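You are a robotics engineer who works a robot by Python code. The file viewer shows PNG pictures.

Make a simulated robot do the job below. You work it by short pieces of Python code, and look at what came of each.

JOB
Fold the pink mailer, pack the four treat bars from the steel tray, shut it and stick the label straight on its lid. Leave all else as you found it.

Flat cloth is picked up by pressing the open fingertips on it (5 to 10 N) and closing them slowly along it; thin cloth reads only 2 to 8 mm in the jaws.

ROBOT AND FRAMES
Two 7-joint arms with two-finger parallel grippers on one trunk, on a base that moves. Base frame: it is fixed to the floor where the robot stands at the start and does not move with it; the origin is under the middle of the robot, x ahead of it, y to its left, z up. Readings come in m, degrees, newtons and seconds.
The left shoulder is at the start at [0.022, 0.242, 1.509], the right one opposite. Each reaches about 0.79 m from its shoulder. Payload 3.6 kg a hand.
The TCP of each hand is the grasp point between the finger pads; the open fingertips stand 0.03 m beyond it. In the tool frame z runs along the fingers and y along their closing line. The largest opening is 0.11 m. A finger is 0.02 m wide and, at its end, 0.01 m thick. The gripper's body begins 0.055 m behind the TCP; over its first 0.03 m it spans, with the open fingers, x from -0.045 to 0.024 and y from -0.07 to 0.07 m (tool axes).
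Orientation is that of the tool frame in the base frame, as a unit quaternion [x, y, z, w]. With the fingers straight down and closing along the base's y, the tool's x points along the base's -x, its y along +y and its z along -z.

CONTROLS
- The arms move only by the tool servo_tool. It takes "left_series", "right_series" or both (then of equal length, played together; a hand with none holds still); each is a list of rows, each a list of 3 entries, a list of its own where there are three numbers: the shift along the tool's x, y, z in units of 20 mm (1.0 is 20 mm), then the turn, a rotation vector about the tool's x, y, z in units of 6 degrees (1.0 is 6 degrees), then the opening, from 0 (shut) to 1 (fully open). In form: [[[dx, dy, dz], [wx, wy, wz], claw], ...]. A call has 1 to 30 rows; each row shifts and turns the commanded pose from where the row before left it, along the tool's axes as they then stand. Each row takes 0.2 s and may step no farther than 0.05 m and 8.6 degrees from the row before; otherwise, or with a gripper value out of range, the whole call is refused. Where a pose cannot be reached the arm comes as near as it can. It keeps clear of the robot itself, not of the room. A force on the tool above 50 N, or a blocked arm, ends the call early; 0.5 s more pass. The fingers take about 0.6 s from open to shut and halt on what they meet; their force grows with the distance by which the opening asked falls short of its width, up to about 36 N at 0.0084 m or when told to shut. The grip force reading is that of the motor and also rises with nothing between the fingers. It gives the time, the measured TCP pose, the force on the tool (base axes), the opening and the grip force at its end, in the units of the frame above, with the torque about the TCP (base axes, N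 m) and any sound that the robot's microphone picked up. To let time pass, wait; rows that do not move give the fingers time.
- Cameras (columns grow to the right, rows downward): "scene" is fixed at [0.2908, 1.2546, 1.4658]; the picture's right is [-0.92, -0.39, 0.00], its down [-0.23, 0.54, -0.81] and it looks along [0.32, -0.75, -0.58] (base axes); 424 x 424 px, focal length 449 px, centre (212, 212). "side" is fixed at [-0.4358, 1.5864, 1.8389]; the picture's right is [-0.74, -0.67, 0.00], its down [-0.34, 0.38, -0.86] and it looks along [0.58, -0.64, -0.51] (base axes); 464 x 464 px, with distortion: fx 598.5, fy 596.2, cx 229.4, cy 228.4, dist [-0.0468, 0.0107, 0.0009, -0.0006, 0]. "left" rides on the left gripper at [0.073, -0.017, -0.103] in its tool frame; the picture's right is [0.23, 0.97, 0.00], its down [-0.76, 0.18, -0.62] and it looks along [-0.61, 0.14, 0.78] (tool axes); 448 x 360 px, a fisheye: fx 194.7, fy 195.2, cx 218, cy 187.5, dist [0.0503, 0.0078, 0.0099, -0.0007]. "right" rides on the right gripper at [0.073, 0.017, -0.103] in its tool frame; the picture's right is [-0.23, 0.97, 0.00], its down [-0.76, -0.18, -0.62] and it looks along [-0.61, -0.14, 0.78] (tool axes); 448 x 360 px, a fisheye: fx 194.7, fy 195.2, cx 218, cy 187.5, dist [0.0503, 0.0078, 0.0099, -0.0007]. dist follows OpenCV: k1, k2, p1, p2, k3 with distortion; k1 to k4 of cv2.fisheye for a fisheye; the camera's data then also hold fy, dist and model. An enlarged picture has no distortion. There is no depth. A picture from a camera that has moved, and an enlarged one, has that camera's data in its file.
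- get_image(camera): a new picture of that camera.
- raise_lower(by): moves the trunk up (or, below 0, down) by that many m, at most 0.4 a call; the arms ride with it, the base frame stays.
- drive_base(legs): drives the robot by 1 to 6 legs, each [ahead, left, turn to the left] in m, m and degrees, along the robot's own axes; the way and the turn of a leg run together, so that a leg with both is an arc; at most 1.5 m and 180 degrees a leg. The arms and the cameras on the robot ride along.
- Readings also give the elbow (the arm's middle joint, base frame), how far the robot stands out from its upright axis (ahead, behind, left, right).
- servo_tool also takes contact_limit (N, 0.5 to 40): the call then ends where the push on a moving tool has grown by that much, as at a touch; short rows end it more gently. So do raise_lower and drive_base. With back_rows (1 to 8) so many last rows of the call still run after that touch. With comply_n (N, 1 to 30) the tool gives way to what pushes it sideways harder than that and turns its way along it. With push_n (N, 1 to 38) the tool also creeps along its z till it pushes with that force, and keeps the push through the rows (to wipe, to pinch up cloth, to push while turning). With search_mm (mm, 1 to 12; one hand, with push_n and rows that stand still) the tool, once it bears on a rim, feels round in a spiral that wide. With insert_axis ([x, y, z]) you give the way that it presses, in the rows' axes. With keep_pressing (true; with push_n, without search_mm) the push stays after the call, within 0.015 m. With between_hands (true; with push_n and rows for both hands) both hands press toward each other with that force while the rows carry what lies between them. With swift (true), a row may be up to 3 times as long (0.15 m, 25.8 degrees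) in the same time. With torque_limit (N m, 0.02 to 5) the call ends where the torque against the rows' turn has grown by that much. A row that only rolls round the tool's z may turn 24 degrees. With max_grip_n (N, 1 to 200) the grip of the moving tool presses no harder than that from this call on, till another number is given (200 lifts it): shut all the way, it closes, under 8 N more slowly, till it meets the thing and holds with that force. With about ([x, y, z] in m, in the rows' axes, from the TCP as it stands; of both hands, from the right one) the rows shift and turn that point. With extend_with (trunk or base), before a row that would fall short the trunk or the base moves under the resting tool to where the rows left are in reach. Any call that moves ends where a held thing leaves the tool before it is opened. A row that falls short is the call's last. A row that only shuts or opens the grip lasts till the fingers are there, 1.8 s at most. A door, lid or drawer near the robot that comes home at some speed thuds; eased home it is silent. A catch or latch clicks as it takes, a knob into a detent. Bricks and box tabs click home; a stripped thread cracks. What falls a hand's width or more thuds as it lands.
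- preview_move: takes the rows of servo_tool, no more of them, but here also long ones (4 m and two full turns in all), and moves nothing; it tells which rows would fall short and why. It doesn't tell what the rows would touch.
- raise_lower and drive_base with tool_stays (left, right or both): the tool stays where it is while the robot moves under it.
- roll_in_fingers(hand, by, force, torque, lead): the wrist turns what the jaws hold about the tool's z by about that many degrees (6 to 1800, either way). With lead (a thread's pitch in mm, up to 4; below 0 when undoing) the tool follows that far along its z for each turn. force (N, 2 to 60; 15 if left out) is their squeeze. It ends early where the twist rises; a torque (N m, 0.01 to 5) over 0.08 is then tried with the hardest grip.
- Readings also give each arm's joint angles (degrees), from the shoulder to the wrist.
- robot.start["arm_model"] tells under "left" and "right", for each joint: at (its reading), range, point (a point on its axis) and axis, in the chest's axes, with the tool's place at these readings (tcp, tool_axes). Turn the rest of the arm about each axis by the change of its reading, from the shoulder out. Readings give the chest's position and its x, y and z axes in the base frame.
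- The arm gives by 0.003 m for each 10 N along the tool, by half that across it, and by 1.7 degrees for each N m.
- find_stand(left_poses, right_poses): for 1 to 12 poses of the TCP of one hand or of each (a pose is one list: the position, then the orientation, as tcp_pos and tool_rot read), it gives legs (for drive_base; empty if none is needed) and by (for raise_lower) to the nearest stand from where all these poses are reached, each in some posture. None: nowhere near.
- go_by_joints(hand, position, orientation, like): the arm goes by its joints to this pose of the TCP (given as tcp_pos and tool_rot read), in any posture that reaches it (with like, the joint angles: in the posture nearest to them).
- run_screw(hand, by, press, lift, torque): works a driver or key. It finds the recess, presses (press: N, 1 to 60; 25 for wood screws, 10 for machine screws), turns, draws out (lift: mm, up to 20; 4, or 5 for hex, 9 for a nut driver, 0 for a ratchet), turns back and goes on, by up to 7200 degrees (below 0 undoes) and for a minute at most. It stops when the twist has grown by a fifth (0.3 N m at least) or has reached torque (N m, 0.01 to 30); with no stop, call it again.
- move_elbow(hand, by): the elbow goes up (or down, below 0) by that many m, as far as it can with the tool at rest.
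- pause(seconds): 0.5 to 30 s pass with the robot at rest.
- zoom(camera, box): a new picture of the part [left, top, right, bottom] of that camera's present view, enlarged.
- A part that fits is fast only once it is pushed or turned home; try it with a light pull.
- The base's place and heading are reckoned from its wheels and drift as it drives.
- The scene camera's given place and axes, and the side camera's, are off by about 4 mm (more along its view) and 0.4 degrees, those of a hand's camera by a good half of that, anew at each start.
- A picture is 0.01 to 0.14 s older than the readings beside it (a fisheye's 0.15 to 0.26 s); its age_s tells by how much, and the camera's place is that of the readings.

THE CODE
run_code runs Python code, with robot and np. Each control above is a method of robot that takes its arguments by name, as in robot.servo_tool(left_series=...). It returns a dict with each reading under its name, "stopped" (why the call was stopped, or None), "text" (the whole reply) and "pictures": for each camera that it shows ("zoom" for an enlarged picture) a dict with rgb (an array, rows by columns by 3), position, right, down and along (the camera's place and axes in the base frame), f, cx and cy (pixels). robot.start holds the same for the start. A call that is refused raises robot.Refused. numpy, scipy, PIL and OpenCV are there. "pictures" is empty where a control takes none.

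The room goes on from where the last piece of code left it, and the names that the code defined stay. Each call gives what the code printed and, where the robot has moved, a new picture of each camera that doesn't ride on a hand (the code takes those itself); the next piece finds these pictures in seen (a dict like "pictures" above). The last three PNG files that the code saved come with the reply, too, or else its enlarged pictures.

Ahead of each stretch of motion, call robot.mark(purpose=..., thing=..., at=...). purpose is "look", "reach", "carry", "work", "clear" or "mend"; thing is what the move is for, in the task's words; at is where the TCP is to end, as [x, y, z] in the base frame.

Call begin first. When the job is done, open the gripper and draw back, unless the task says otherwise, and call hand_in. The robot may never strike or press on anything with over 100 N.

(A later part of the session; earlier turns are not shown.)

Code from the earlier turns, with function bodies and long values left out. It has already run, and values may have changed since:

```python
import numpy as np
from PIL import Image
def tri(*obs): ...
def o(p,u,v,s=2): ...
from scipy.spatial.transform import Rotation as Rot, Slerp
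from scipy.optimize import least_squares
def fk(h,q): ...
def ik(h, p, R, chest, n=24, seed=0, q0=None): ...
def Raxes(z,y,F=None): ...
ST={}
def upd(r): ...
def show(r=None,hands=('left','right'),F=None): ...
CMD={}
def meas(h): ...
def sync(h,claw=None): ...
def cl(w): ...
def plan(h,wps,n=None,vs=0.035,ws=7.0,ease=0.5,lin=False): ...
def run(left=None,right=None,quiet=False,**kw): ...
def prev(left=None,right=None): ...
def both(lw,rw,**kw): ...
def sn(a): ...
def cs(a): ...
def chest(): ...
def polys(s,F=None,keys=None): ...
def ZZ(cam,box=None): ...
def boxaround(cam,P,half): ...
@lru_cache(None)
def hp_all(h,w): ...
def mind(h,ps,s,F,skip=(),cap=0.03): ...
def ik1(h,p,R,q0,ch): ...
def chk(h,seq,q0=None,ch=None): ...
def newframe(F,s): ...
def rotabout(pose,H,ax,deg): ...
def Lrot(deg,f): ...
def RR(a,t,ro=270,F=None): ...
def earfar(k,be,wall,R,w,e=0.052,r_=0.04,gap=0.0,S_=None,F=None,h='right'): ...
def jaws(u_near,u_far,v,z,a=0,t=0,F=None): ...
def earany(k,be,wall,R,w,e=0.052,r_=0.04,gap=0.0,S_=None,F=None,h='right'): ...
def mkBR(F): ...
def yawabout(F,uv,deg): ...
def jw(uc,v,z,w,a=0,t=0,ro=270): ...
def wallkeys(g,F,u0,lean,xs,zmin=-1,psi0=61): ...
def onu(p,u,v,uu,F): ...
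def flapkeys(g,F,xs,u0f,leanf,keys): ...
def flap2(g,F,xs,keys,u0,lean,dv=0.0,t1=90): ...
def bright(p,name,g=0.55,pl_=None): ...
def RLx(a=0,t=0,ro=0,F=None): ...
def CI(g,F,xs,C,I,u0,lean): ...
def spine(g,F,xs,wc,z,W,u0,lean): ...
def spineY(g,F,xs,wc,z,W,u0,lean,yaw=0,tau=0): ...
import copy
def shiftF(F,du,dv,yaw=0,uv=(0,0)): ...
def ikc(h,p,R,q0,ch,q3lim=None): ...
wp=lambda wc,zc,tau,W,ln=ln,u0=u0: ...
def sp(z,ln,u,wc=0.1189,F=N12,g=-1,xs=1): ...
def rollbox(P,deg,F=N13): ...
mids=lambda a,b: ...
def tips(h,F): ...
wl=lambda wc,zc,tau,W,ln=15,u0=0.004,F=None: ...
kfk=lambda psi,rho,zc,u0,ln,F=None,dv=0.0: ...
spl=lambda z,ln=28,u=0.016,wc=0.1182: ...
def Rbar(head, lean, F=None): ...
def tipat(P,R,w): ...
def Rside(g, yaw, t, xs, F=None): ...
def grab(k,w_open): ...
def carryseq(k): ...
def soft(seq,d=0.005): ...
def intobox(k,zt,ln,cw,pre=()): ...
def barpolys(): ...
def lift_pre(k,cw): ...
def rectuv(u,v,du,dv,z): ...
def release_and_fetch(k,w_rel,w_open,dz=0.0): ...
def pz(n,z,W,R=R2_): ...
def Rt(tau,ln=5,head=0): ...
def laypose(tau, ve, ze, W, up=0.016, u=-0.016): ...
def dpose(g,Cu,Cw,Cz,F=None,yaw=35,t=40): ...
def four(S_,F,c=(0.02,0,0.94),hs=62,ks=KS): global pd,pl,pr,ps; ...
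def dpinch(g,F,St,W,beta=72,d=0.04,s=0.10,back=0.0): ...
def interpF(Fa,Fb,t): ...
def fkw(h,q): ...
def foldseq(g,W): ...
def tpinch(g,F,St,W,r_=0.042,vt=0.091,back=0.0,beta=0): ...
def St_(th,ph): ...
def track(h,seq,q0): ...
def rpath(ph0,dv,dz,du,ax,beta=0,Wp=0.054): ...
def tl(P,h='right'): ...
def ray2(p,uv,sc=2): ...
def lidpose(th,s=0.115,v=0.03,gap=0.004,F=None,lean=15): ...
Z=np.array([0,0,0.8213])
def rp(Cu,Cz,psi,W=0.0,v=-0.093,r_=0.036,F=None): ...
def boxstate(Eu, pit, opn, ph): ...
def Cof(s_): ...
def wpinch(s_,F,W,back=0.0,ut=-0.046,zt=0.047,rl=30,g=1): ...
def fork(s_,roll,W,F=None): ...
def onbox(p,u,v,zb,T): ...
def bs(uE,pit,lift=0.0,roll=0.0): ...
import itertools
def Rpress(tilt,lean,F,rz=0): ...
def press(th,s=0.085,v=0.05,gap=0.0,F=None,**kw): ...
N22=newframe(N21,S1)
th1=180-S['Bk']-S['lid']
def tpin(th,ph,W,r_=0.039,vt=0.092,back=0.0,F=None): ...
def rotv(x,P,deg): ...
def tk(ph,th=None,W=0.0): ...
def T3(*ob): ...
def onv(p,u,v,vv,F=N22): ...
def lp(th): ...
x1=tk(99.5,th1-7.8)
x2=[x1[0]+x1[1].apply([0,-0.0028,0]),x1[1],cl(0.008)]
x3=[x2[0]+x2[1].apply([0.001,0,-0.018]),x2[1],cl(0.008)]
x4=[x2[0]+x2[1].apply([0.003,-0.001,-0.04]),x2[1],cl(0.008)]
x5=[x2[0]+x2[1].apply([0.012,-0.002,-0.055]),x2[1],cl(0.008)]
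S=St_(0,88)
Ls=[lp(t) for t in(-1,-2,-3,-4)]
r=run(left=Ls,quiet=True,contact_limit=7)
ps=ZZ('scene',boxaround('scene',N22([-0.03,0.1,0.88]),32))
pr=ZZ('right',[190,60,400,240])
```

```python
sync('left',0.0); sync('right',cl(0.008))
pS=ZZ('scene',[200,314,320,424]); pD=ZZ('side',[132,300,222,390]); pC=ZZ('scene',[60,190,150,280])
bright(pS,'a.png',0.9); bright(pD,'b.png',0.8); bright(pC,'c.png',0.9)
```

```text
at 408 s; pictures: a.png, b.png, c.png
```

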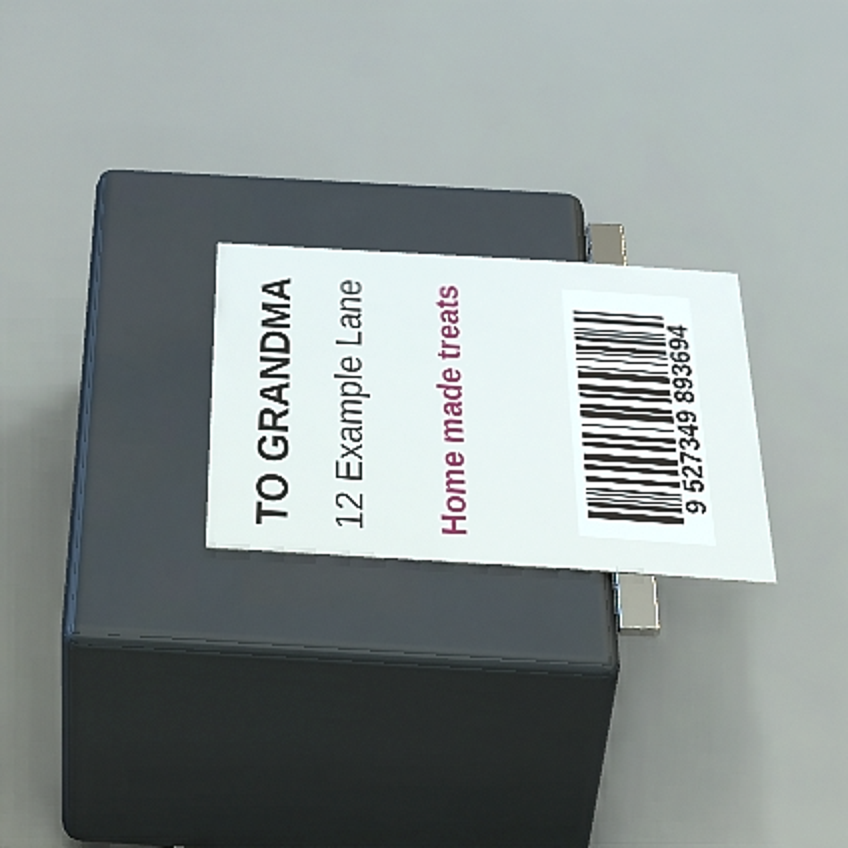

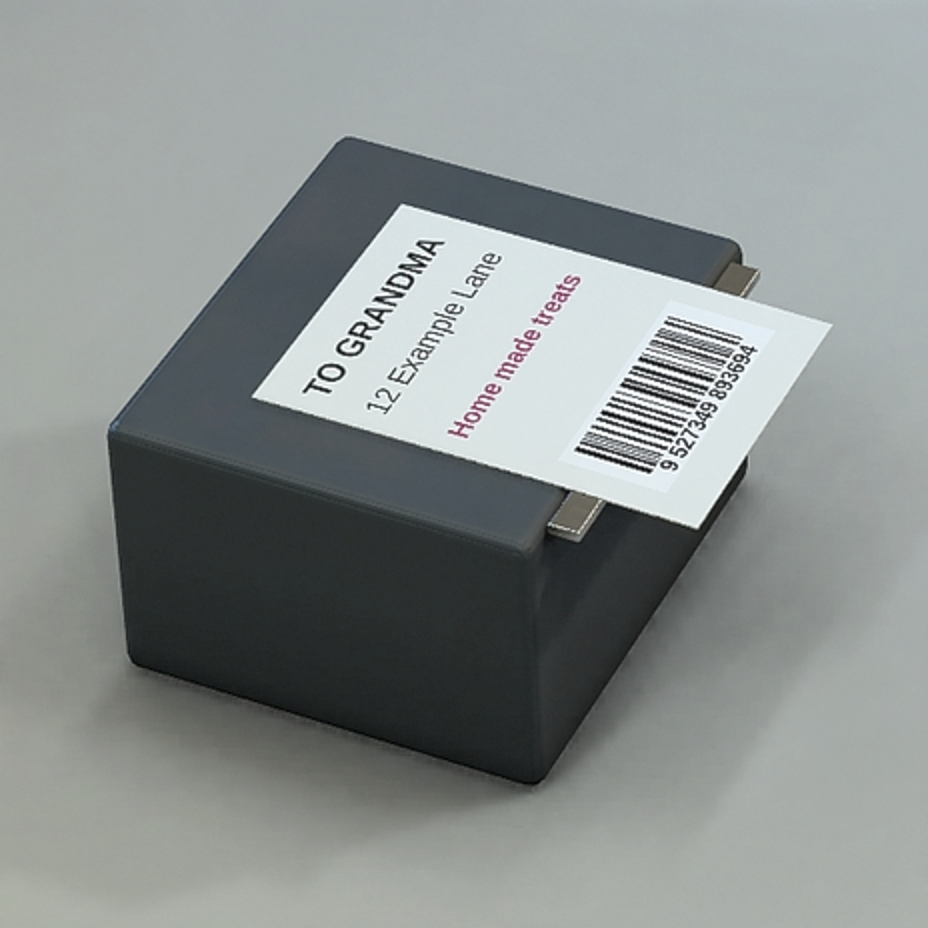

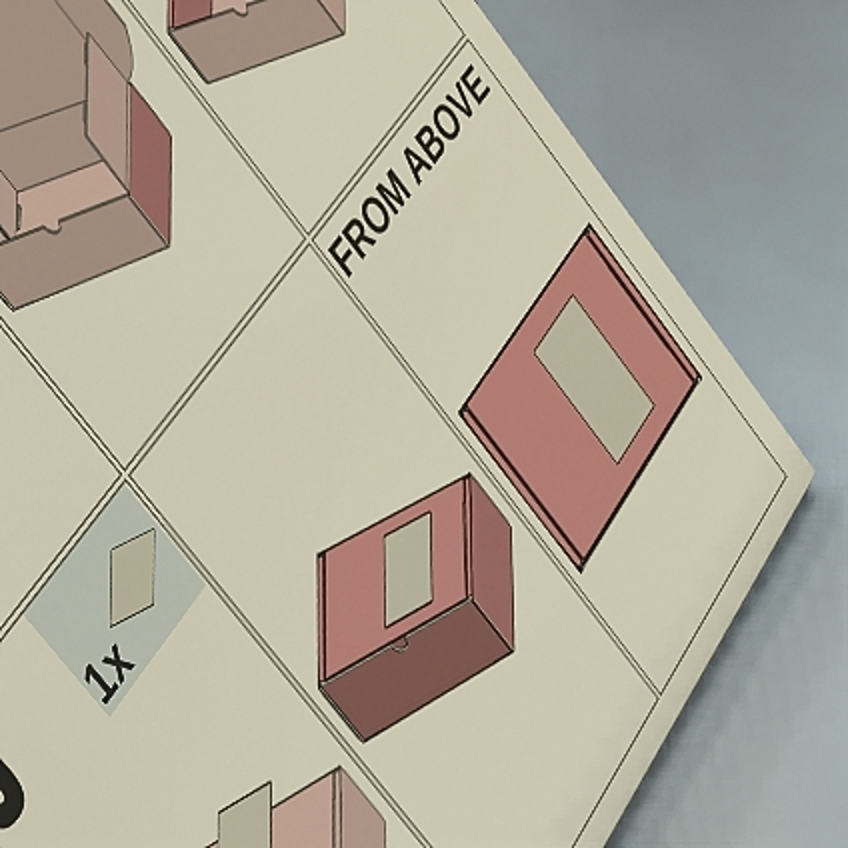

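```python
def TW(*ob):
    X,e_=tri(*[o(p,u,v) for p,u,v in ob]); return X,e_
names=['BR','BL','FL','FR']  # back/front as seen by the robot; L = +v
LS=[(217,242),(206,547),(776,582),(738,273)]; LD=[(402,204),(252,398),(699,529),(832,324)]
LC=[]
for n_,a_,b_ in zip(names,LS,LD):
    X,e_=TW((pS,*a_),(pD,*b_)); LC.append(X); print(n_,X.round(4),N22.inv(X).round(4),e_)
LC=np.array(LC); print('sides',[round(float(np.linalg.norm(LC[i]-LC[(i+1)%4])),4) for i in range(4)])
for n_,a_,b_ in(('lip L out',(659,628),(581,533)),('lip L in',(621,628),(548,525)),('lip R out',(623,225),(760,269)),('body FL top',(615,672),(533,553)),('body BL top',(66,643),(110,437)),('body BL bottom',(68,836),(131,663))):
    X,e_=TW((pS,*a_),(pD,*b_)); print(n_,N22.inv(X).round(4),e_)
import cv2
Hm=cv2.getPerspectiveTransform(np.float32([(461,412),(589,226),(699,379),(581,570)]),np.float32([(0.08,0.124),(0.08,-0.124),(-0.08,-0.124),(-0.08,0.124)]))
print(cv2.perspectiveTransform(np.float32([[(535,352),(573,295),(654,406),(618,464)]]),Hm).round(4))
print(ST['chest position'],ST.get('base position'),[k for k in ST if 'base' in k or 'stand' in k], N22.c, N22.deg)
```

```text
BR [0.4468 0.8184 0.8952] [-0.0426  0.8865  0.8952] [0.0003, 0.0003]
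BL [0.4208 0.8902 0.8953] [-0.0511  0.9624  0.8953] [0.0002, 0.0002]
FL [0.3133 0.8517 0.8947] [-0.1646  0.9499  0.8947] [0.0004, 0.0004]
FR [0.3388 0.7811 0.8959] [-0.1563  0.8754  0.8959] [0.0004, 0.0004]
sides [0.0764, 0.1142, 0.075, 0.1143]
lip L out [-0.1419  0.964   0.8946] [0.0002, 0.0002]
lip L in [-0.1344  0.9659  0.8953] [0.0002, 0.0002]
lip R out [-0.1311  0.8661  0.8955] [0.0002, 0.0002]
body FL top [-0.1341  0.9726  0.8916] [0.0003, 0.0003]
body BL top [-0.0266  0.985   0.8903] [0.0, 0.0]
body BL bottom [-0.027   0.9856  0.8211] [0.0001, 0.0001]
[[[ 0.057   0.0173]
  [ 0.0574 -0.0587]
  [-0.0577 -0.0588]
  [-0.058   0.0173]]]
[0.2027, -0.1179, 1.2207] None ['stands out'] [ 0.6946 -0.0338  0.    ] 13.45831670006211
at 408 s; pictures: none, as the robot has not moved
```

```python
print(ST['stands out'], ST['chest axes'])
LF=copy.copy(N22); cen=LC.mean(0); d_=(LC[0]+LC[1]-LC[2]-LC[3]); LF.deg=float(np.degrees(np.arctan2(d_[1],d_[0]))); LF.R=Rot.from_euler('z',LF.deg,degrees=True).as_matrix(); LF.c=np.array([cen[0],cen[1],0.]); print(LF.c,LF.deg)
def Rlab(F,tilt,xs=-1,yaw=0):
    z=np.array([cs(tilt)*cs(yaw),cs(tilt)*sn(yaw),-sn(tilt)]); x=xs*np.array([-sn(yaw),cs(yaw),0.]); return Raxes(z,np.cross(z,x),F)
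hd=np.degrees(np.arctan2(ST['chest axes'][1][1],ST['chest axes'][1][0]))-90; print('heading',hd)
leftv=np.array([-sn(hd),cs(hd),0]); fw=np.array([cs(hd),sn(hd),0])
cp,cR_=chest()
for xs in(-1,1):
  for dl in(0.3,0.4,0.5):
    ch2=(cp+dl*leftv,cR_); out=[]
    for back in(0.06,0):
        x=tipat(LF([-0.040-back,0,0.895]),Rlab(LF,8,xs),0.02); sol=ik('left',x[0],x[1],ch2)
        out.append([(s_[0].round(0).tolist(),round(s_[2])) for s_ in sol[:2]])
    print(xs,dl,out)
  for dl in(0,0.1,-0.1):
    x=tipat(N22([-0.043,-0.019,0.8213+0.087]),Rlab(N22,14,xs),0.0); sol=ik('left',x[0],x[1],(cp+dl*leftv,cR_)); print('  place',xs,dl,[(s_[0].round(0).tolist(),round(s_[2])) for s_ in sol[:3]])
```

```text
[0.622, 0.291, 0.423, 0.53] [[0.9685, 0.2184, -0.1193], [-0.2199, 0.9755, 0.0002], [0.1165, 0.026, 0.9929]]
[0.3799 0.8354 0.    ] 19.386461617138707
heading 12.703442054347462
-1 0.3 [[([27.0, 94.0, -100.0, 100.0, -57.0, -87.0, -72.0], 44), ([-25.0, 95.0, -52.0, 100.0, 74.0, 92.0, 56.0], 41)], [([2.0, 91.0, -65.0, 96.0, 79.0, 75.0, 62.0], 48), ([-9.0, 91.0, -55.0, 96.0, -58.0, -75.0, -76.0], 48)]]
-1 0.4 [[([-5.0, 91.0, -69.0, 117.0, 76.0, 93.0, 35.0], 27), ([-28.0, 91.0, -47.0, 117.0, 76.0, 94.0, 35.0], 27)], [([4.0, 88.0, -67.0, 113.0, 86.0, 79.0, 39.0], 31), ([6.0, 88.0, -68.0, 113.0, 86.0, 79.0, 39.0], 31)]]
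-1 0.5 [[([-45.0, 67.0, -18.0, 128.0, 79.0, 73.0, 16.0], 16), ([26.0, 81.0, -101.0, 128.0, 76.0, 103.0, 10.0], 16)], [([-39.0, 38.0, 3.0, 124.0, 98.0, 30.0, 11.0], 20), ([-30.0, 2.0, 23.0, 124.0, 73.0, -16.0, 39.0], 20)]]
  place -1 0 [([46.0, 5.0, -88.0, 95.0, -1.0, -110.0, -146.0], 26), ([24.0, -0.0, -65.0, 95.0, 100.0, 86.0, -44.0], 23), ([14.0, -6.0, -54.0, 95.0, 97.0, 73.0, -46.0], 17)]
  place -1 0.1 [([49.0, -14.0, -91.0, 73.0, 1.0, -108.0, -143.0], 9), ([36.0, -16.0, -76.0, 73.0, 101.0, 95.0, -36.0], 7), ([25.0, -19.0, -64.0, 73.0, 93.0, 83.0, -38.0], 4)]
  place -1 -0.1 [([24.0, 18.0, -63.0, 111.0, 108.0, 86.0, -42.0], 33), ([52.0, 23.0, -94.0, 111.0, 3.0, -111.0, -139.0], 33), ([7.0, 6.0, -44.0, 111.0, 108.0, 65.0, -50.0], 29)]
1 0.3 [[([-13.0, 95.0, -63.0, 100.0, -53.0, -91.0, 110.0], 44), ([7.0, 94.0, -82.0, 100.0, -55.0, -88.0, 109.0], 44)], [([27.0, 91.0, -90.0, 96.0, 79.0, 74.0, -118.0], 48), ([10.0, 91.0, -74.0, 96.0, -59.0, -74.0, 103.0], 48)]]
1 0.4 [[([-19.0, 91.0, -55.0, 117.0, -48.0, -93.0, 90.0], 27), ([42.0, 91.0, -116.0, 117.0, -49.0, -92.0, 90.0], 27)], [([-14.0, 88.0, -48.0, 113.0, -50.0, -78.0, 83.0], 31), ([39.0, 88.0, -102.0, 113.0, -48.0, -80.0, 84.0], 31)]]
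1 0.5 [[([28.0, 80.0, -103.0, 128.0, -40.0, -103.0, 75.0], 16), ([17.0, 81.0, -91.0, 128.0, -42.0, -100.0, 73.0], 16)], [([-32.0, 6.0, 21.0, 124.0, 64.0, -11.0, -132.0], 20), ([-32.0, 8.0, 20.0, 124.0, 58.0, -9.0, -125.0], 20)]]
  place 1 0 [([25.0, 0.0, -66.0, 95.0, -28.0, -88.0, 8.0], 23), ([8.0, -11.0, -47.0, 95.0, -50.0, -64.0, -13.0], 12), ([8.0, -11.0, -47.0, 95.0, -50.0, -63.0, -13.0], 12)]
  place 1 0.1 [([39.0, -15.0, -80.0, 73.0, -15.0, -99.0, 26.0], 8), ([36.0, -16.0, -76.0, 73.0, -22.0, -95.0, 21.0], 7), ([24.0, -20.0, -63.0, 73.0, -41.0, -82.0, 9.0], 3)]
  place 1 -0.1 [([40.0, 23.0, -82.0, 111.0, -8.0, -101.0, 27.0], 33), ([36.0, 22.0, -77.0, 111.0, -12.0, -97.0, 22.0], 33), ([29.0, 20.0, -69.0, 111.0, -18.0, -91.0, 14.0], 33)]
at 408 s; pictures: none, as the robot has not moved
```

```python
def P7(x): return [float(a) for a in x[0]]+[float(a) for a in x[1].as_quat()]
for yaw in(0,12,24,36):
    off=np.array([-0.040,0,0.895]); R1=Rlab(LF,8,-1,yaw); x1=tipat(LF(off),R1,0.02); x0=[x1[0]-R1.apply([0,0,0.05]),R1,0]
    x2=tipat(N22([-0.043,-0.019,0.8213+0.087]),Rlab(N22,14,-1,yaw),0.0); x3=[x2[0]-x2[1].apply([0,0,0.05]),x2[1],0]
    for nm,pp in(('pick',[x0,x1]),('both',[x0,x1,x2,x3])):
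        try:
            r=robot.find_stand(left_poses=[P7(x) for x in pp]); print(yaw,nm,r['text'])
        except Exception as e_: print(yaw,nm,'ERR',e_)
```

```text
0 pick legs: [[0.0, 0.15, 0.0]]
by: -0.2
0 both legs: [[-0.075, 0.225, 0.0], [0.0, 0.0, -15.0]]
by: -0.2
12 pick legs: [[0.0, 0.15, 0.0]]
by: -0.1
12 both legs: [[-0.075, 0.15, 0.0], [0.0, 0.0, -15.0]]
by: -0.3
24 pick legs: [[0.0, 0.075, 0.0]]
by: -0.2
24 both legs: [[-0.075, 0.15, 0.0], [0.0, 0.0, -30.0]]
by: -0.2
36 pick legs: [[0.0, 0.075, 0.0]]
by: -0.1
36 both legs: [[-0.15, 0.075, 0.0], [0.0, 0.0, -15.0]]
by: -0.3
at 408 s; pictures: scene, side
```

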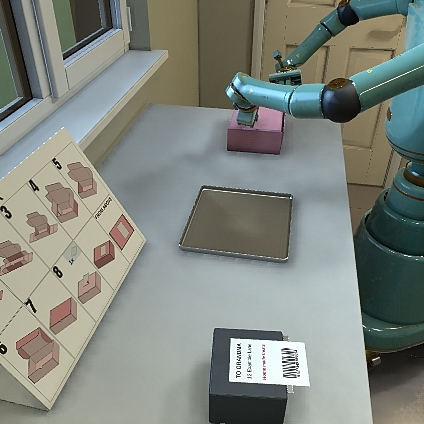

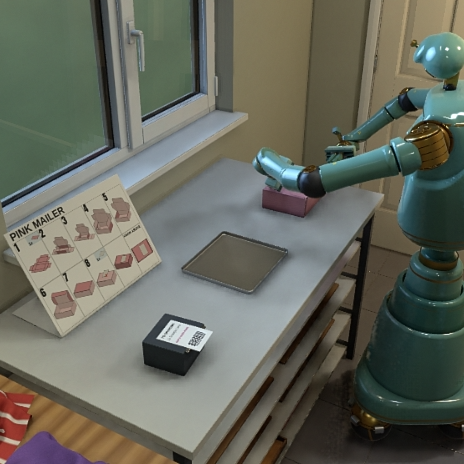

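```python
DL=0.25; ch0=chest(); ch2=(ch0[0]+DL*leftv,ch0[1])
def trackc(h,seq,q0,ch_):
    q=np.array(q0,float); out=[]
    for x in seq:
        q,res,mg=ik1(h,x[0],x[1],q,ch_); out.append((q.copy(),res,mg))
    return out
cL=CMD['left']; cR=CMD['right']
for xs in(-1,1):
    R1=Rlab(LF,8,xs); x1=tipat(LF([-0.040,0,0.895]),R1,0.02); x0=[x1[0]-R1.apply([0,0,0.075])+[0,0,0.025],R1,cl(0.02)]
    carry=[x0[0]-DL*leftv,x0[1],x0[2]]
    up=[cL[0]+[0,0,0.03]+N22.R[:,1]*0.01,cL[1],0]; SL=Slerp([0,1],Rot.concatenate([cL[1],R1]))
    mid=[(up[0]+carry[0])/2+[0,0,0.04]+0.03*fw,SL(0.5),cl(0.01)]
    seq=plan('left',[up,mid,carry]); o_=trackc('left',seq,ST['left_joint angles'],ch0)
    print(xs,len(seq),'res',round(max(x[1] for x in o_),3),'mg',round(min(x[2] for x in o_)),[x[0].round(0).tolist() for x in o_[::5]+[o_[-1]]])
    o2=trackc('left',[x1],o_[-1][0],ch2); print('  pick',o2[0][0].round(0),round(o2[0][1],3))
    x2=tipat(N22([-0.043,-0.019,0.8213+0.087]),Rlab(N22,14,xs),0.0); CMD['left']=carry
    seq2=plan('left',[[x2[0]+[0,0,0.06],x2[1],0],x2]); CMD['left']=cL; o3=trackc('left',seq2,o_[-1][0],ch0)
    print('  back',len(seq2),round(max(x[1] for x in o3),3),round(min(x[2] for x in o3)),o3[-1][0].round(0))
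    if xs==-1: prev(left=seq); seqL=seq
def Rrp(t,F): return Raxes([0,cs(t),-sn(t)],np.cross([0,cs(t),-sn(t)],[0,sn(t),cs(t)]),F)
for t in(45,60,75):
    park=tipat(N22(Z+[0.0,-0.11,0.17]),Rrp(t,N22),0); pr_=tipat(N22(Z+[0.04,-0.019,0.075]),Rrp(t,N22),0)
    seq=plan('right',[[cR[0]+[0,0,0.04],cR[1],0],park,pr_]); o_=trackc('right',seq,ST['right_joint angles'],ch0); print(t,round(max(x[1] for x in o_),3),round(min(x[2] for x in o_)),o_[-1][0].round(0))
```

```text
-1 23 res 0.027 mg 0 [[74.0, 27.0, -79.0, 70.0, 135.0, -70.0, 34.0], [69.0, 51.0, -76.0, 96.0, 123.0, -48.0, 42.0], [31.0, 87.0, -53.0, 116.0, 164.0, -15.0, -10.0], [125.0, 125.0, -142.0, 113.0, 164.0, -22.0, -13.0], [133.0, 143.0, -136.0, 101.0, 164.0, -30.0, -9.0], [135.0, 147.0, -134.0, 96.0, 164.0, -31.0, -8.0]]
  pick [ 151.  141. -146.   85.  161.  -29.  -10.] 0.0
  back 26 1.972 0 [ 150.  147. -147.  144.  103.  -61.   83.]
preview left 23 every row is in reach
1 25 res 0.0 mg 0 [[74.0, 27.0, -79.0, 70.0, 135.0, -70.0, 34.0], [81.0, 41.0, -83.0, 90.0, 119.0, -71.0, 40.0], [82.0, 69.0, -85.0, 119.0, 92.0, -72.0, 36.0], [74.0, 100.0, -95.0, 134.0, 40.0, -46.0, 22.0], [115.0, 131.0, -136.0, 118.0, -34.0, -6.0, 22.0], [136.0, 147.0, -134.0, 96.0, -33.0, 32.0, -23.0]]
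  pick [ 151.  141. -145.   85.  -35.   29.  -24.] 0.0
  back 26 1.972 0 [ 150.  147. -147.  144.  103.  -61.  -97.]
45 0.0 0 [ 101.   15. -140.   60. -161.  -51.   90.]
60 0.186 0 [ 105.    7. -147.   56. -164.  -55.  102.]
75 0.341 0 [  86.  -12. -147.    2. -164. -101.  130.]
at 408 s; pictures: scene, side
```

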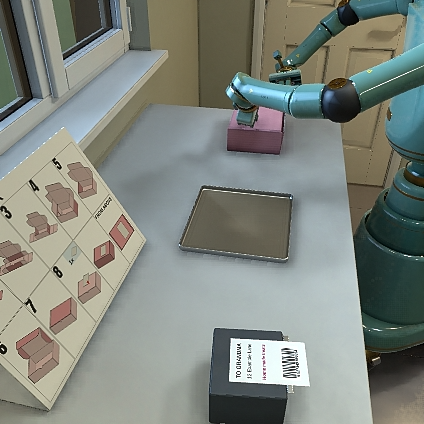

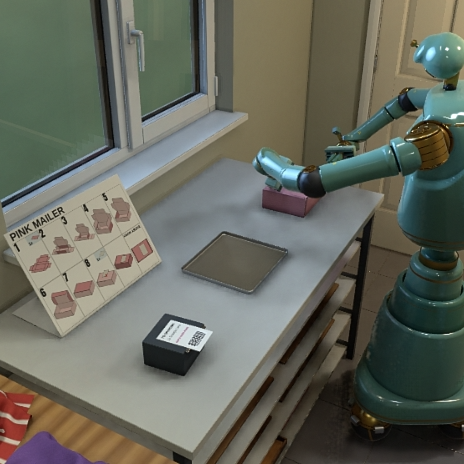

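```python
def fkc(h,q,ch_):
    a,b,pts=fk(h,q); return [ch_[0]+ch_[1]@a,Rot.from_matrix(ch_[1]@b),0.0],(ch_[0]+pts@ch_[1].T)
R1=Rlab(LF,8,-1); x1=tipat(LF([-0.040,0,0.895]),R1,0.02); x0=[x1[0]-R1.apply([0,0,0.075])+[0,0,0.03],R1,cl(0.02)]; carry=[x0[0]-DL*leftv,x0[1],x0[2]]
up=[cL[0]+[0,0,0.06]+N22.R[:,1]*0.03,cL[1],0]; qu=ik1('left',up[0],up[1],ST['left_joint angles'],ch0)[0]
Sshut=St_(-1,88)
for like in([2,91,-65,96,79,75,62],[30,91,-93,96,79,75,62],[50,85,-100,96,79,75,62],[27,94,-100,100,-57,-87,-72]):
    qc,rs,mg=ik1('left',carry[0],carry[1],like,ch0); print('goal',qc.round(0),round(rs,4),'elbow',N22.inv(fkc('left',qc,ch0)[1][3]).round(2),'wrist',N22.inv(fkc('left',qc,ch0)[1][5]).round(2))
    for t in np.linspace(0,1,7):
        x,pts=fkc('left',qu+(qc-qu)*t,ch0); Wp=x[1].apply(hp_all('left',0.01))+x[0]
        print('    ',(N22.inv(x[0])-Z).round(3),'minz',round(Wp[:,2].min()-0.82,3),'z',(x[1].as_matrix()[:,2]@N22.R).round(2),round(mind('left',x,Sshut,N22,cap=0.1)[0],3))
def Rrp(t,yaw,roll,F):
    z=np.array([sn(yaw)*cs(t),cs(yaw)*cs(t),-sn(t)]); x=np.array([sn(yaw)*sn(t),cs(yaw)*sn(t),cs(t)]); return Raxes(z,np.cross(z,x),F)*Rot.from_euler('z',roll,degrees=True)
res=[]
for t,yaw,roll in itertools.product((32,40),(0,20,40),(0,)):
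    R_=Rrp(t,yaw,roll,N22); park=tipat(N22(Z+[0.0,-0.11,0.16]),R_,0); pr_=tipat(N22(Z+[0.045,-0.019,0.08]),R_,0)
    seq=plan('right',[[cR[0]+[0,0,0.04],cR[1],0],park,pr_]); o_=trackc('right',seq,ST['right_joint angles'],ch0); print(t,yaw,roll,round(max(x[1] for x in o_),3),round(min(x[2] for x in o_)),o_[-1][0].round(0))
```

```text
goal [ -2. 101. -77.  97.  71.  93.  66.] 0.0 elbow [-0.46  0.59  1.25] wrist [-0.44  0.63  0.97]
     [0.003 0.099 0.161] minz 0.131 z [-0.1  -0.74 -0.66] 0.061
     [0.02  0.186 0.065] minz 0.037 z [ 0.24 -0.74 -0.63] 0.032
     [ 0.     0.303 -0.011] minz -0.04 z [ 0.54 -0.55 -0.63] 0.1
     [-0.054  0.428 -0.046] minz -0.073 z [ 0.75 -0.28 -0.6 ] 0.1
     [-0.127  0.538 -0.028] minz -0.054 z [ 0.88 -0.04 -0.48] 0.1
     [-0.198  0.613  0.033] minz -0.004 z [ 0.95  0.09 -0.31] 0.1
     [-0.25   0.654  0.118] minz 0.07 z [ 0.98  0.1  -0.14] 0.1
goal [ 26. 101. -99.  97.  69.  85.  68.] 0.0 elbow [-0.49  0.59  1.25] wrist [-0.44  0.63  0.97]
     [0.003 0.099 0.161] minz 0.131 z [-0.1  -0.74 -0.66] 0.061
     [0.027 0.187 0.078] minz 0.05 z [ 0.23 -0.72 -0.66] 0.034
     [0.019 0.299 0.014] minz -0.014 z [ 0.52 -0.55 -0.65] 0.1
     [-0.023  0.416 -0.017] minz -0.045 z [ 0.74 -0.32 -0.6 ] 0.1
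     [-0.091  0.521 -0.007] minz -0.033 z [ 0.87 -0.11 -0.48] 0.1
     [-0.171  0.6    0.041] minz 0.004 z [ 0.95  0.03 -0.31] 0.1
     [-0.25   0.654  0.118] minz 0.07 z [ 0.98  0.1  -0.14] 0.1
goal [  41.  102. -111.   97.   68.   81.   70.] 0.0 elbow [-0.5   0.59  1.24] wrist [-0.44  0.63  0.97]
     [0.003 0.099 0.161] minz 0.131 z [-0.1  -0.74 -0.66] 0.061
     [0.031 0.191 0.085] minz 0.056 z [ 0.23 -0.7  -0.68] 0.038
     [0.028 0.303 0.028] minz -0.001 z [ 0.52 -0.54 -0.67] 0.1
     [-0.01   0.419  0.001] minz -0.028 z [ 0.73 -0.32 -0.6 ] 0.1
     [-0.075  0.521  0.009] minz -0.018 z [ 0.87 -0.13 -0.48] 0.1
     [-0.159  0.6    0.05 ] minz 0.013 z [ 0.95  0.01 -0.31] 0.1
     [-0.25   0.654  0.118] minz 0.07 z [ 0.98  0.1  -0.14] 0.1
goal [  26.  101. -100.   97.  -62.  -85.  -62.] 0.0 elbow [-0.49  0.59  1.25] wrist [-0.44  0.63  0.97]
     [0.003 0.099 0.161] minz 0.131 z [-0.1  -0.74 -0.66] 0.061
     [-0.007  0.274  0.021] minz -0.01 z [ 0.05 -0.26 -0.96] 0.1
     [-0.051  0.46  -0.04 ] minz -0.072 z [ 0.16  0.3  -0.94] 0.1
     [-0.105  0.61  -0.025] minz -0.053 z [ 0.31  0.7  -0.64] 0.1
     [-0.151  0.69   0.032] minz 0.008 z [ 0.56  0.78 -0.27] 0.1
     [-0.192  0.698  0.087] minz 0.032 z [ 0.84  0.54 -0.07] 0.1
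     [-0.25   0.654  0.118] minz 0.07 z [ 0.98  0.1  -0.14] 0.1
32 0 0 0.0 0 [  91.   20. -126.   53. -160.  -60.   87.]
32 20 0 0.0 0 [  94.   29. -126.   77. -161.  -23.   76.]
32 40 0 0.0 0 [  85.   36. -110.   93. -164.   13.   61.]
40 0 0 0.0 0 [  97.   17. -135.   57. -160.  -55.   89.]
40 20 0 0.0 0 [ 102.   23. -136.   78. -162.  -21.   84.]
40 40 0 0.0 0 [ 101.   27. -129.   92. -164.   11.   78.]
at 408 s; pictures: none, as the robot has not moved
```

```python
up=[cL[0]+[0,0,0.05]+N22.R[:,1]*0.02,cL[1],0]; qu=ik1('left',up[0],up[1],ST['left_joint angles'],ch0)[0]
qg=ik1('left',carry[0],carry[1],[30,91,-93,96,79,75,62],ch0)[0]
best=[]
for t in(0.6,0.7,0.8):
  for P in([-0.04,0.30,0.24],[-0.08,0.38,0.24],[-0.06,0.30,0.19],[-0.10,0.36,0.19]):
    w=qu[4:]+(qg[4:]-qu[4:])*t; s0=(qu+(qg-qu)*0.4)[:4]; Pw=N22(Z+np.array(P))
    f=lambda a:np.r_[(fkc('left',np.r_[a,w],ch0)[0][0]-Pw)*10,(a-s0)*1e-3]
    qm=np.r_[least_squares(f,s0).x,w]; xs_=[fkc('left',qu+(qm-qu)*k,ch0)[0] for k in np.linspace(0,1,11)]
    zmin=min(x[0][2] for x in xs_)-up[0][2]; dmin=min(mind('left',x,Sshut,N22,cap=0.1)[0] for x in xs_)
    CMD['left']=xs_[-1]; seq=plan('left',[carry]); CMD['left']=cL; o_=trackc('left',seq,qm,ch0)
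    print(t,P,qm.round(0),'z',(xs_[-1][1].as_matrix()[:,2]@N22.R).round(2),'dip',round(zmin,3),'box',round(dmin,3),'| then',len(seq),round(max(x[1] for x in o_),3),round(min(x[2] for x in o_)),'minq6',round(min(x[0][5] for x in o_)),o_[-1][0].round(0))
x2=tipat(N22([-0.043,-0.019,0.8213+0.087]),Rlab(N22,14,-1),0.0); CMD['left']=carry
seq2=plan('left',[[N22(Z+[-0.12,0.3,0.17]),None,None],[x2[0]+[0,0,0.06],x2[1],0],x2]); CMD['left']=cL; o3=trackc('left',seq2,qg,ch0)
print('back',round(max(x[1] for x in o3),3),round(min(x[2] for x in o3)),[x[0].round(0).tolist() for x in o3[::5]+[o3[-1]]])
for t,yaw,roll in((30,0,0),(30,10,0),(30,10,-30),(30,10,30),(25,10,0)):
    R_=Rrp(t,yaw,roll,N22); park=tipat(N22(Z+[-0.02,-0.12,0.14]),R_,0); pr_=tipat(N22(Z+[0.045,-0.019,0.08]),R_,0)
    seq=plan('right',[park,pr_]); o_=trackc('right',seq,ST['right_joint angles'],ch0); print(t,yaw,roll,round(max(x[1] for x in o_),3),round(min(x[2] for x in o_)),o_[-1][0].round(0)); prev(right=seq)
```

```text
0.6 [-0.04, 0.3, 0.24] [ 61.  81. -81. 122.  96.  22.  56.] z [ 0.82 -0.57 -0.05] dip -0.006 box 0.045 | then 16 0.0 20 minq6 24 [  44.  102. -113.   97.   68.   80.   70.]
0.6 [-0.08, 0.38, 0.24] [ 60.  96. -84. 127.  96.  22.  56.] z [ 0.89 -0.44 -0.15] dip -0.012 box 0.043 | then 13 0.0 17 minq6 25 [  51.  103. -118.   97.   67.   78.   71.]
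0.6 [-0.06, 0.3, 0.19] [ 58.  81. -85. 122.  96.  22.  56.] z [ 0.81 -0.57 -0.15] dip -0.023 box 0.033 | then 15 0.0 21 minq6 24 [  43.  102. -113.   97.   68.   80.   70.]
0.6 [-0.1, 0.36, 0.19] [ 57.  94. -87. 127.  96.  22.  56.] z [ 0.84 -0.48 -0.25] dip -0.031 box 0.031 | then 13 0.0 17 minq6 25 [  48.  103. -116.   97.   67.   79.   70.]
0.7 [-0.04, 0.3, 0.24] [ 58.  78. -84. 121.  90.  38.  59.] z [ 0.86 -0.51  0.1 ] dip -0.011 box 0.041 | then 16 0.0 21 minq6 39 [  41.  102. -111.   97.   68.   81.   70.]
0.7 [-0.08, 0.38, 0.24] [ 57.  94. -86. 126.  90.  38.  59.] z [ 0.92 -0.39 -0.01] dip -0.019 box 0.036 | then 13 0.0 18 minq6 40 [  46.  102. -115.   97.   68.   79.   70.]
0.7 [-0.06, 0.3, 0.19] [ 55.  78. -87. 121.  90.  38.  59.] z [ 0.86 -0.51 -0.01] dip -0.03 box 0.025 | then 15 0.0 22 minq6 39 [  40.  102. -110.   97.   68.   81.   70.]
0.7 [-0.1, 0.36, 0.19] [ 54.  91. -89. 126.  90.  38.  59.] z [ 0.9  -0.43 -0.11] dip -0.039 box 0.025 | then 13 0.0 18 minq6 40 [  44.  102. -113.   97.   68.   80.   70.]
0.8 [-0.04, 0.3, 0.24] [ 56.  74. -86. 119.  83.  54.  62.] z [ 0.87 -0.42  0.25] dip -0.016 box 0.037 | then 16 0.0 22 minq6 54 [  38.  102. -109.   97.   68.   82.   69.]
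0.8 [-0.08, 0.38, 0.24] [ 55.  90. -88. 124.  83.  54.  62.] z [ 0.93 -0.34  0.14] dip -0.025 box 0.031 | then 13 0.0 20 minq6 55 [  42.  102. -112.   97.   68.   81.   70.]
0.8 [-0.06, 0.3, 0.19] [ 52.  74. -89. 119.  83.  54.  62.] z [ 0.89 -0.43  0.14] dip -0.036 box 0.02 | then 15 0.0 23 minq6 54 [  38.  102. -109.   97.   68.   82.   69.]
0.8 [-0.1, 0.36, 0.19] [ 51.  87. -92. 125.  83.  54.  62.] z [ 0.93 -0.37  0.04] dip -0.046 box 0.02 | then 13 0.0 20 minq6 55 [  40.  102. -110.   97.   68.   81.   70.]
back 0.0 4 [[27.0, 102.0, -98.0, 101.0, 71.0, 83.0, 66.0], [31.0, 102.0, -92.0, 122.0, 86.0, 76.0, 44.0], [37.0, 84.0, -85.0, 139.0, 106.0, 85.0, 2.0], [42.0, 44.0, -80.0, 134.0, 105.0, 110.0, -40.0], [45.0, 9.0, -80.0, 109.0, 104.0, 116.0, -52.0], [44.0, 5.0, -84.0, 98.0, 107.0, 109.0, -42.0], [43.0, 5.0, -85.0, 95.0, 107.0, 107.0, -38.0]]
30 0 0 0.0 0 [  89.   20. -125.   51. -158.  -62.   86.]
preview right 11 every row is in reach
30 10 0 0.0 0 [  92.   25. -126.   66. -159.  -42.   79.]
preview right 11 every row is in reach
30 10 -30 0.0 0 [  92.   25. -126.   66. -159.  -42.   49.]
preview right 14 every row is in reach
30 10 30 0.0 4 [  93.   25. -128.   66. -155.  -43.  107.]
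preview right 12 every row is in reach
25 10 0 0.0 0 [  87.   27. -119.   64. -159.  -46.   78.]
preview right 11 every row is in reach
at 408 s; pictures: scene, side
```

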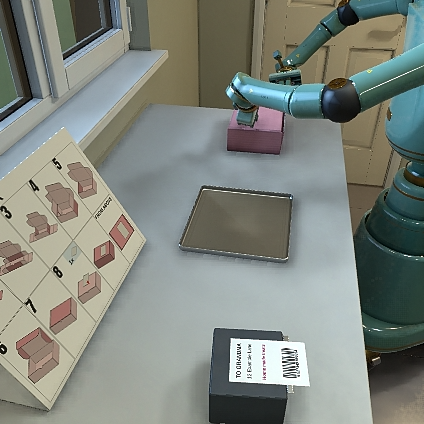

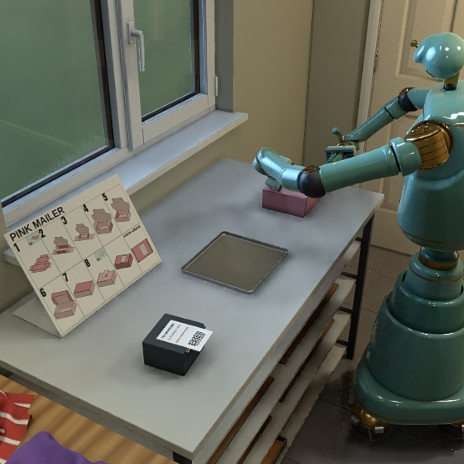

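```python
cL=CMD['left']; cR=CMD['right']
up=[cL[0]+[0,0,0.07]+N22.R[:,1]*0.025,cL[1],0]
RP=Rrp(30,10,0,N22); park=tipat(N22(Z+[-0.03,-0.13,0.15]),RP,0)
Ls,Rs=both([up],[park],vs=0.02)
robot.mark(purpose='clear',thing='lid of the pink mailer',at=[float(x) for x in up[0]])
r=run(left=Ls,right=Rs,quiet=True); show(F=N22); print(r.get('heard'))
S=St_(-1,88); four(S,N22,c=(-0.0,0,0.87),hs=48)
```

```text
t 410.6 stopped: None
  left tcp(box) [0.0039 0.0921 0.99  ] F [ 0.2918 -0.0698  0.8   ] T [-0.0167 -0.0268  0.    ] w 0.0 gf 27.4 
     q [77.8, 31.5, -77.4, 75.6, 137.6, -74.2, 39.9] elbow [0.3991, 0.3172, 1.1351]
  right tcp(box) [-0.0336 -0.1567  0.9879] F [-0.1629 -0.6808  0.1   ] T [-0.0051  0.0218  0.01  ] w 0.0003 gf 27.8 
     q [109.4, 49.7, -135.3, 93.0, -164.7, -42.5, 80.2] elbow [0.5345, -0.5188, 1.2444]
None
at 411 s; pictures: scene, side, lr.png, a.png, b.png
```

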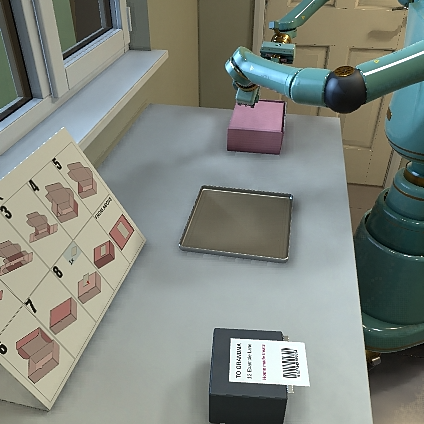

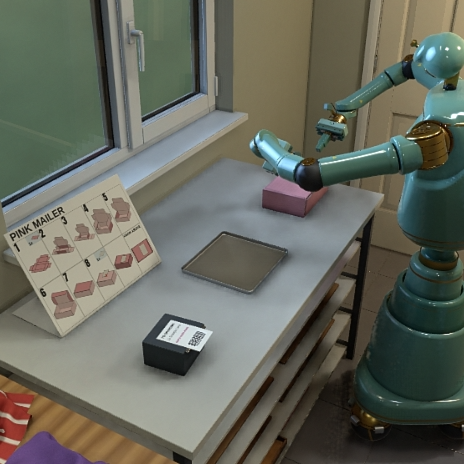

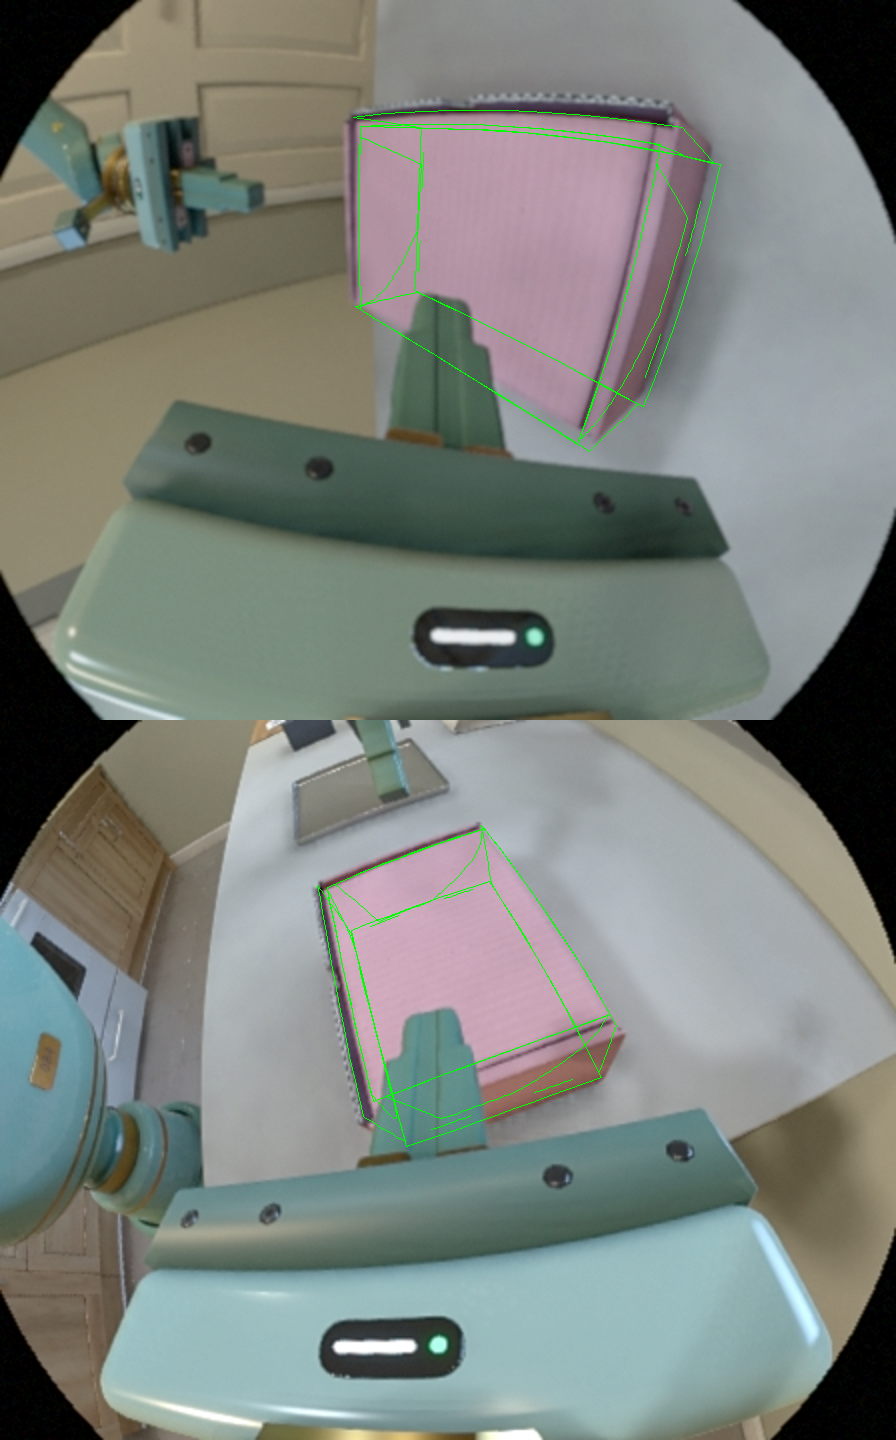

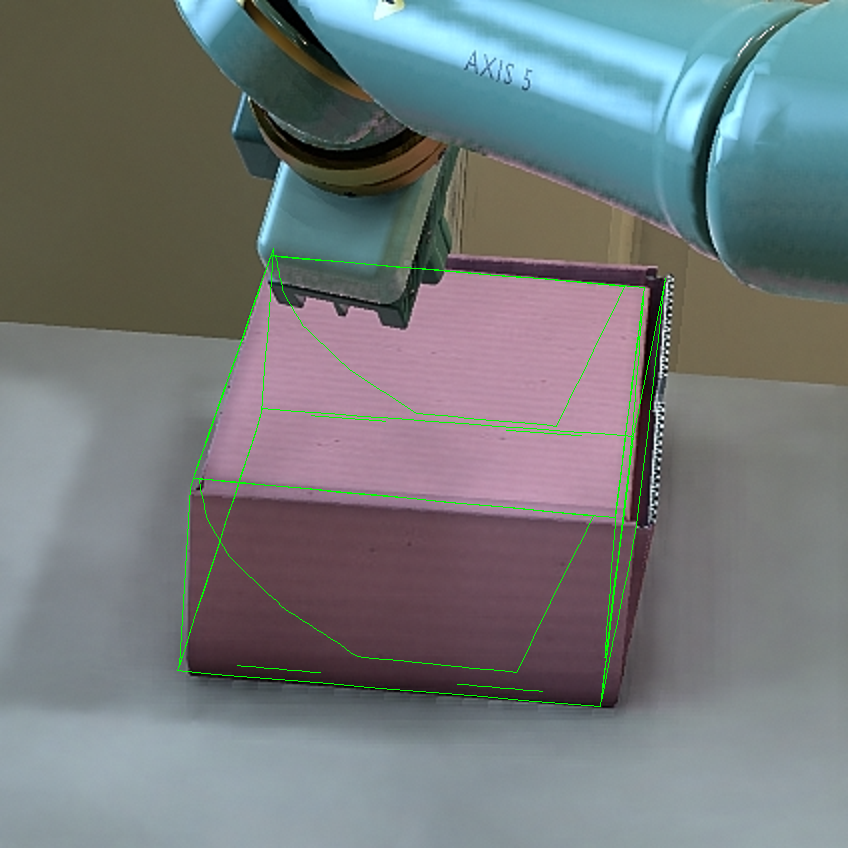

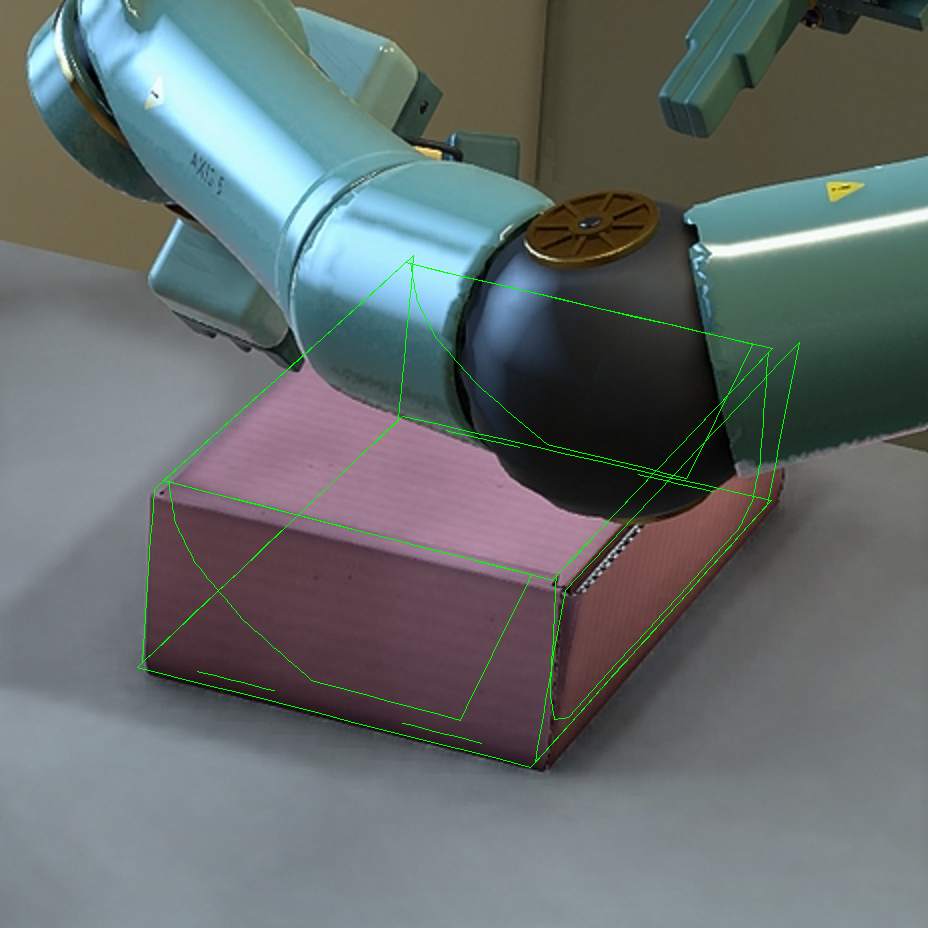

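```python
qu=np.array(ST['left_joint angles']); ch0=chest()
w=qu[4:]+(qg[4:]-qu[4:])*0.62; s0=(qu+(qg-qu)*0.4)[:4]; Pw=N22(Z+np.array([-0.07,0.36,0.23]))
f=lambda a:np.r_[(fkc('left',np.r_[a,w],ch0)[0][0]-Pw)*10,(a-s0)*1e-3]
qm=np.r_[least_squares(f,s0).x,w]; xs_=[fkc('left',qu+(qm-qu)*k,ch0)[0] for k in np.linspace(0,1,11)]
print(qm.round(0),'dip',min(x[0][2] for x in xs_)-xs_[0][0][2],'box',min(mind('left',x,Sshut,N22,cap=0.1)[0] for x in xs_))
xm=xs_[-1]
robot.mark(purpose='reach',thing='label',at=[float(x) for x in x1[0]])
r=robot.go_by_joints(hand='left',position=[float(a) for a in xm[0]],orientation=[float(a) for a in xm[1].as_quat()],like=[float(a) for a in qm]); upd(r); CMD['left']=[xm[0],xm[1],0.0]
show(F=N22,hands=('left',))
if not r['stopped'] and ST['left_joint angles'][5]>10:
    seq=plan('left',[carry]); prev(left=seq)
    r=run(left=seq,quiet=True); show(F=N22,hands=('left',)); print(ST['stands out'])
```

```text
[ 59.  91. -84. 125.  95.  25.  57.] dip -0.019602777647958924 box 0.05449715157104367
t 413.1 stopped: None
  left tcp(box) [-0.0696  0.362   1.0515] F [-0.389   0.0931  0.8   ] T [-0.0093 -0.0389 -0.01  ] w 0.0 gf 27.8 
     q [52.8, 91.7, -77.2, 125.0, 94.3, 24.6, 58.5] elbow [0.1177, 0.4315, 1.2094]
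preview left 13 every row is in reach
t 416.3 stopped: None
  left tcp(box) [-0.2503  0.6534  0.9397] F [ 0.5095 -0.0191 -0.3   ] T [0.0459 0.0199 0.04  ] w 0.0205 gf 0.0 
     q [42.3, 102.0, -112.1, 96.8, 67.7, 80.8, 70.0] elbow [0.0695, 0.4186, 1.2423]
[0.561, 0.291, 0.663, 0.544]
at 416 s; pictures: scene, side
```

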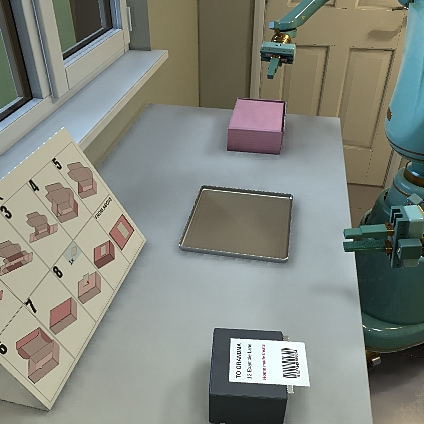

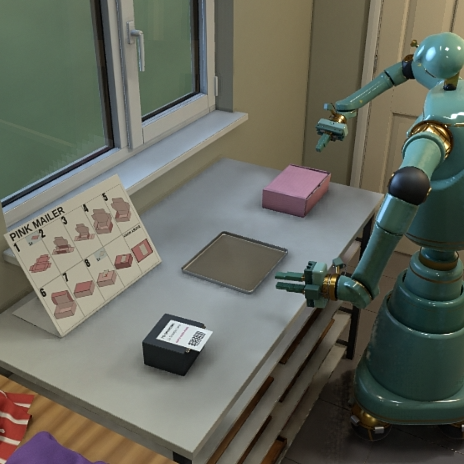

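```python
def tipviews(h,hs=22,save=True):
    p_,R_=meas(h); w=ST[h+'_gripper_width']; c=p_+R_.apply([0,0,0.02])
    a=ZZ('scene',boxaround('scene',c,int(hs*1.4))); b=ZZ('side',boxaround('side',c,hs))
    P_=[[p_+R_.apply([x_,sg*(w/2+y_),0.03]) for x_,y_ in((.01,0),(.01,.01),(-.01,.01),(-.01,0),(.01,0))] for sg in(1,-1)]
    return a,b,P_
a0,b0,P0=tipviews('left'); bright(a0,'a.png',0.8,P0); bright(b0,'b.png',0.8,P0)
psB=ZZ('scene',boxaround('scene',N22([0,0,0.86]),40)); pdB=ZZ('side',boxaround('side',N22([0,0,0.86]),40))
bright(psB,'l_.png',0.9,polys(S,N22,['base','lid','F'])); bright(pdB,'r_.png',0.9,polys(S,N22,['base','lid','F']))
im=Image.new('RGB',(848+928,928)); im.paste(Image.open('l_.png'),(0,0)); im.paste(Image.open('r_.png'),(848,0)); im.save('c.png')
```

```text
at 416 s; pictures: l_.png, r_.png, c.png
```

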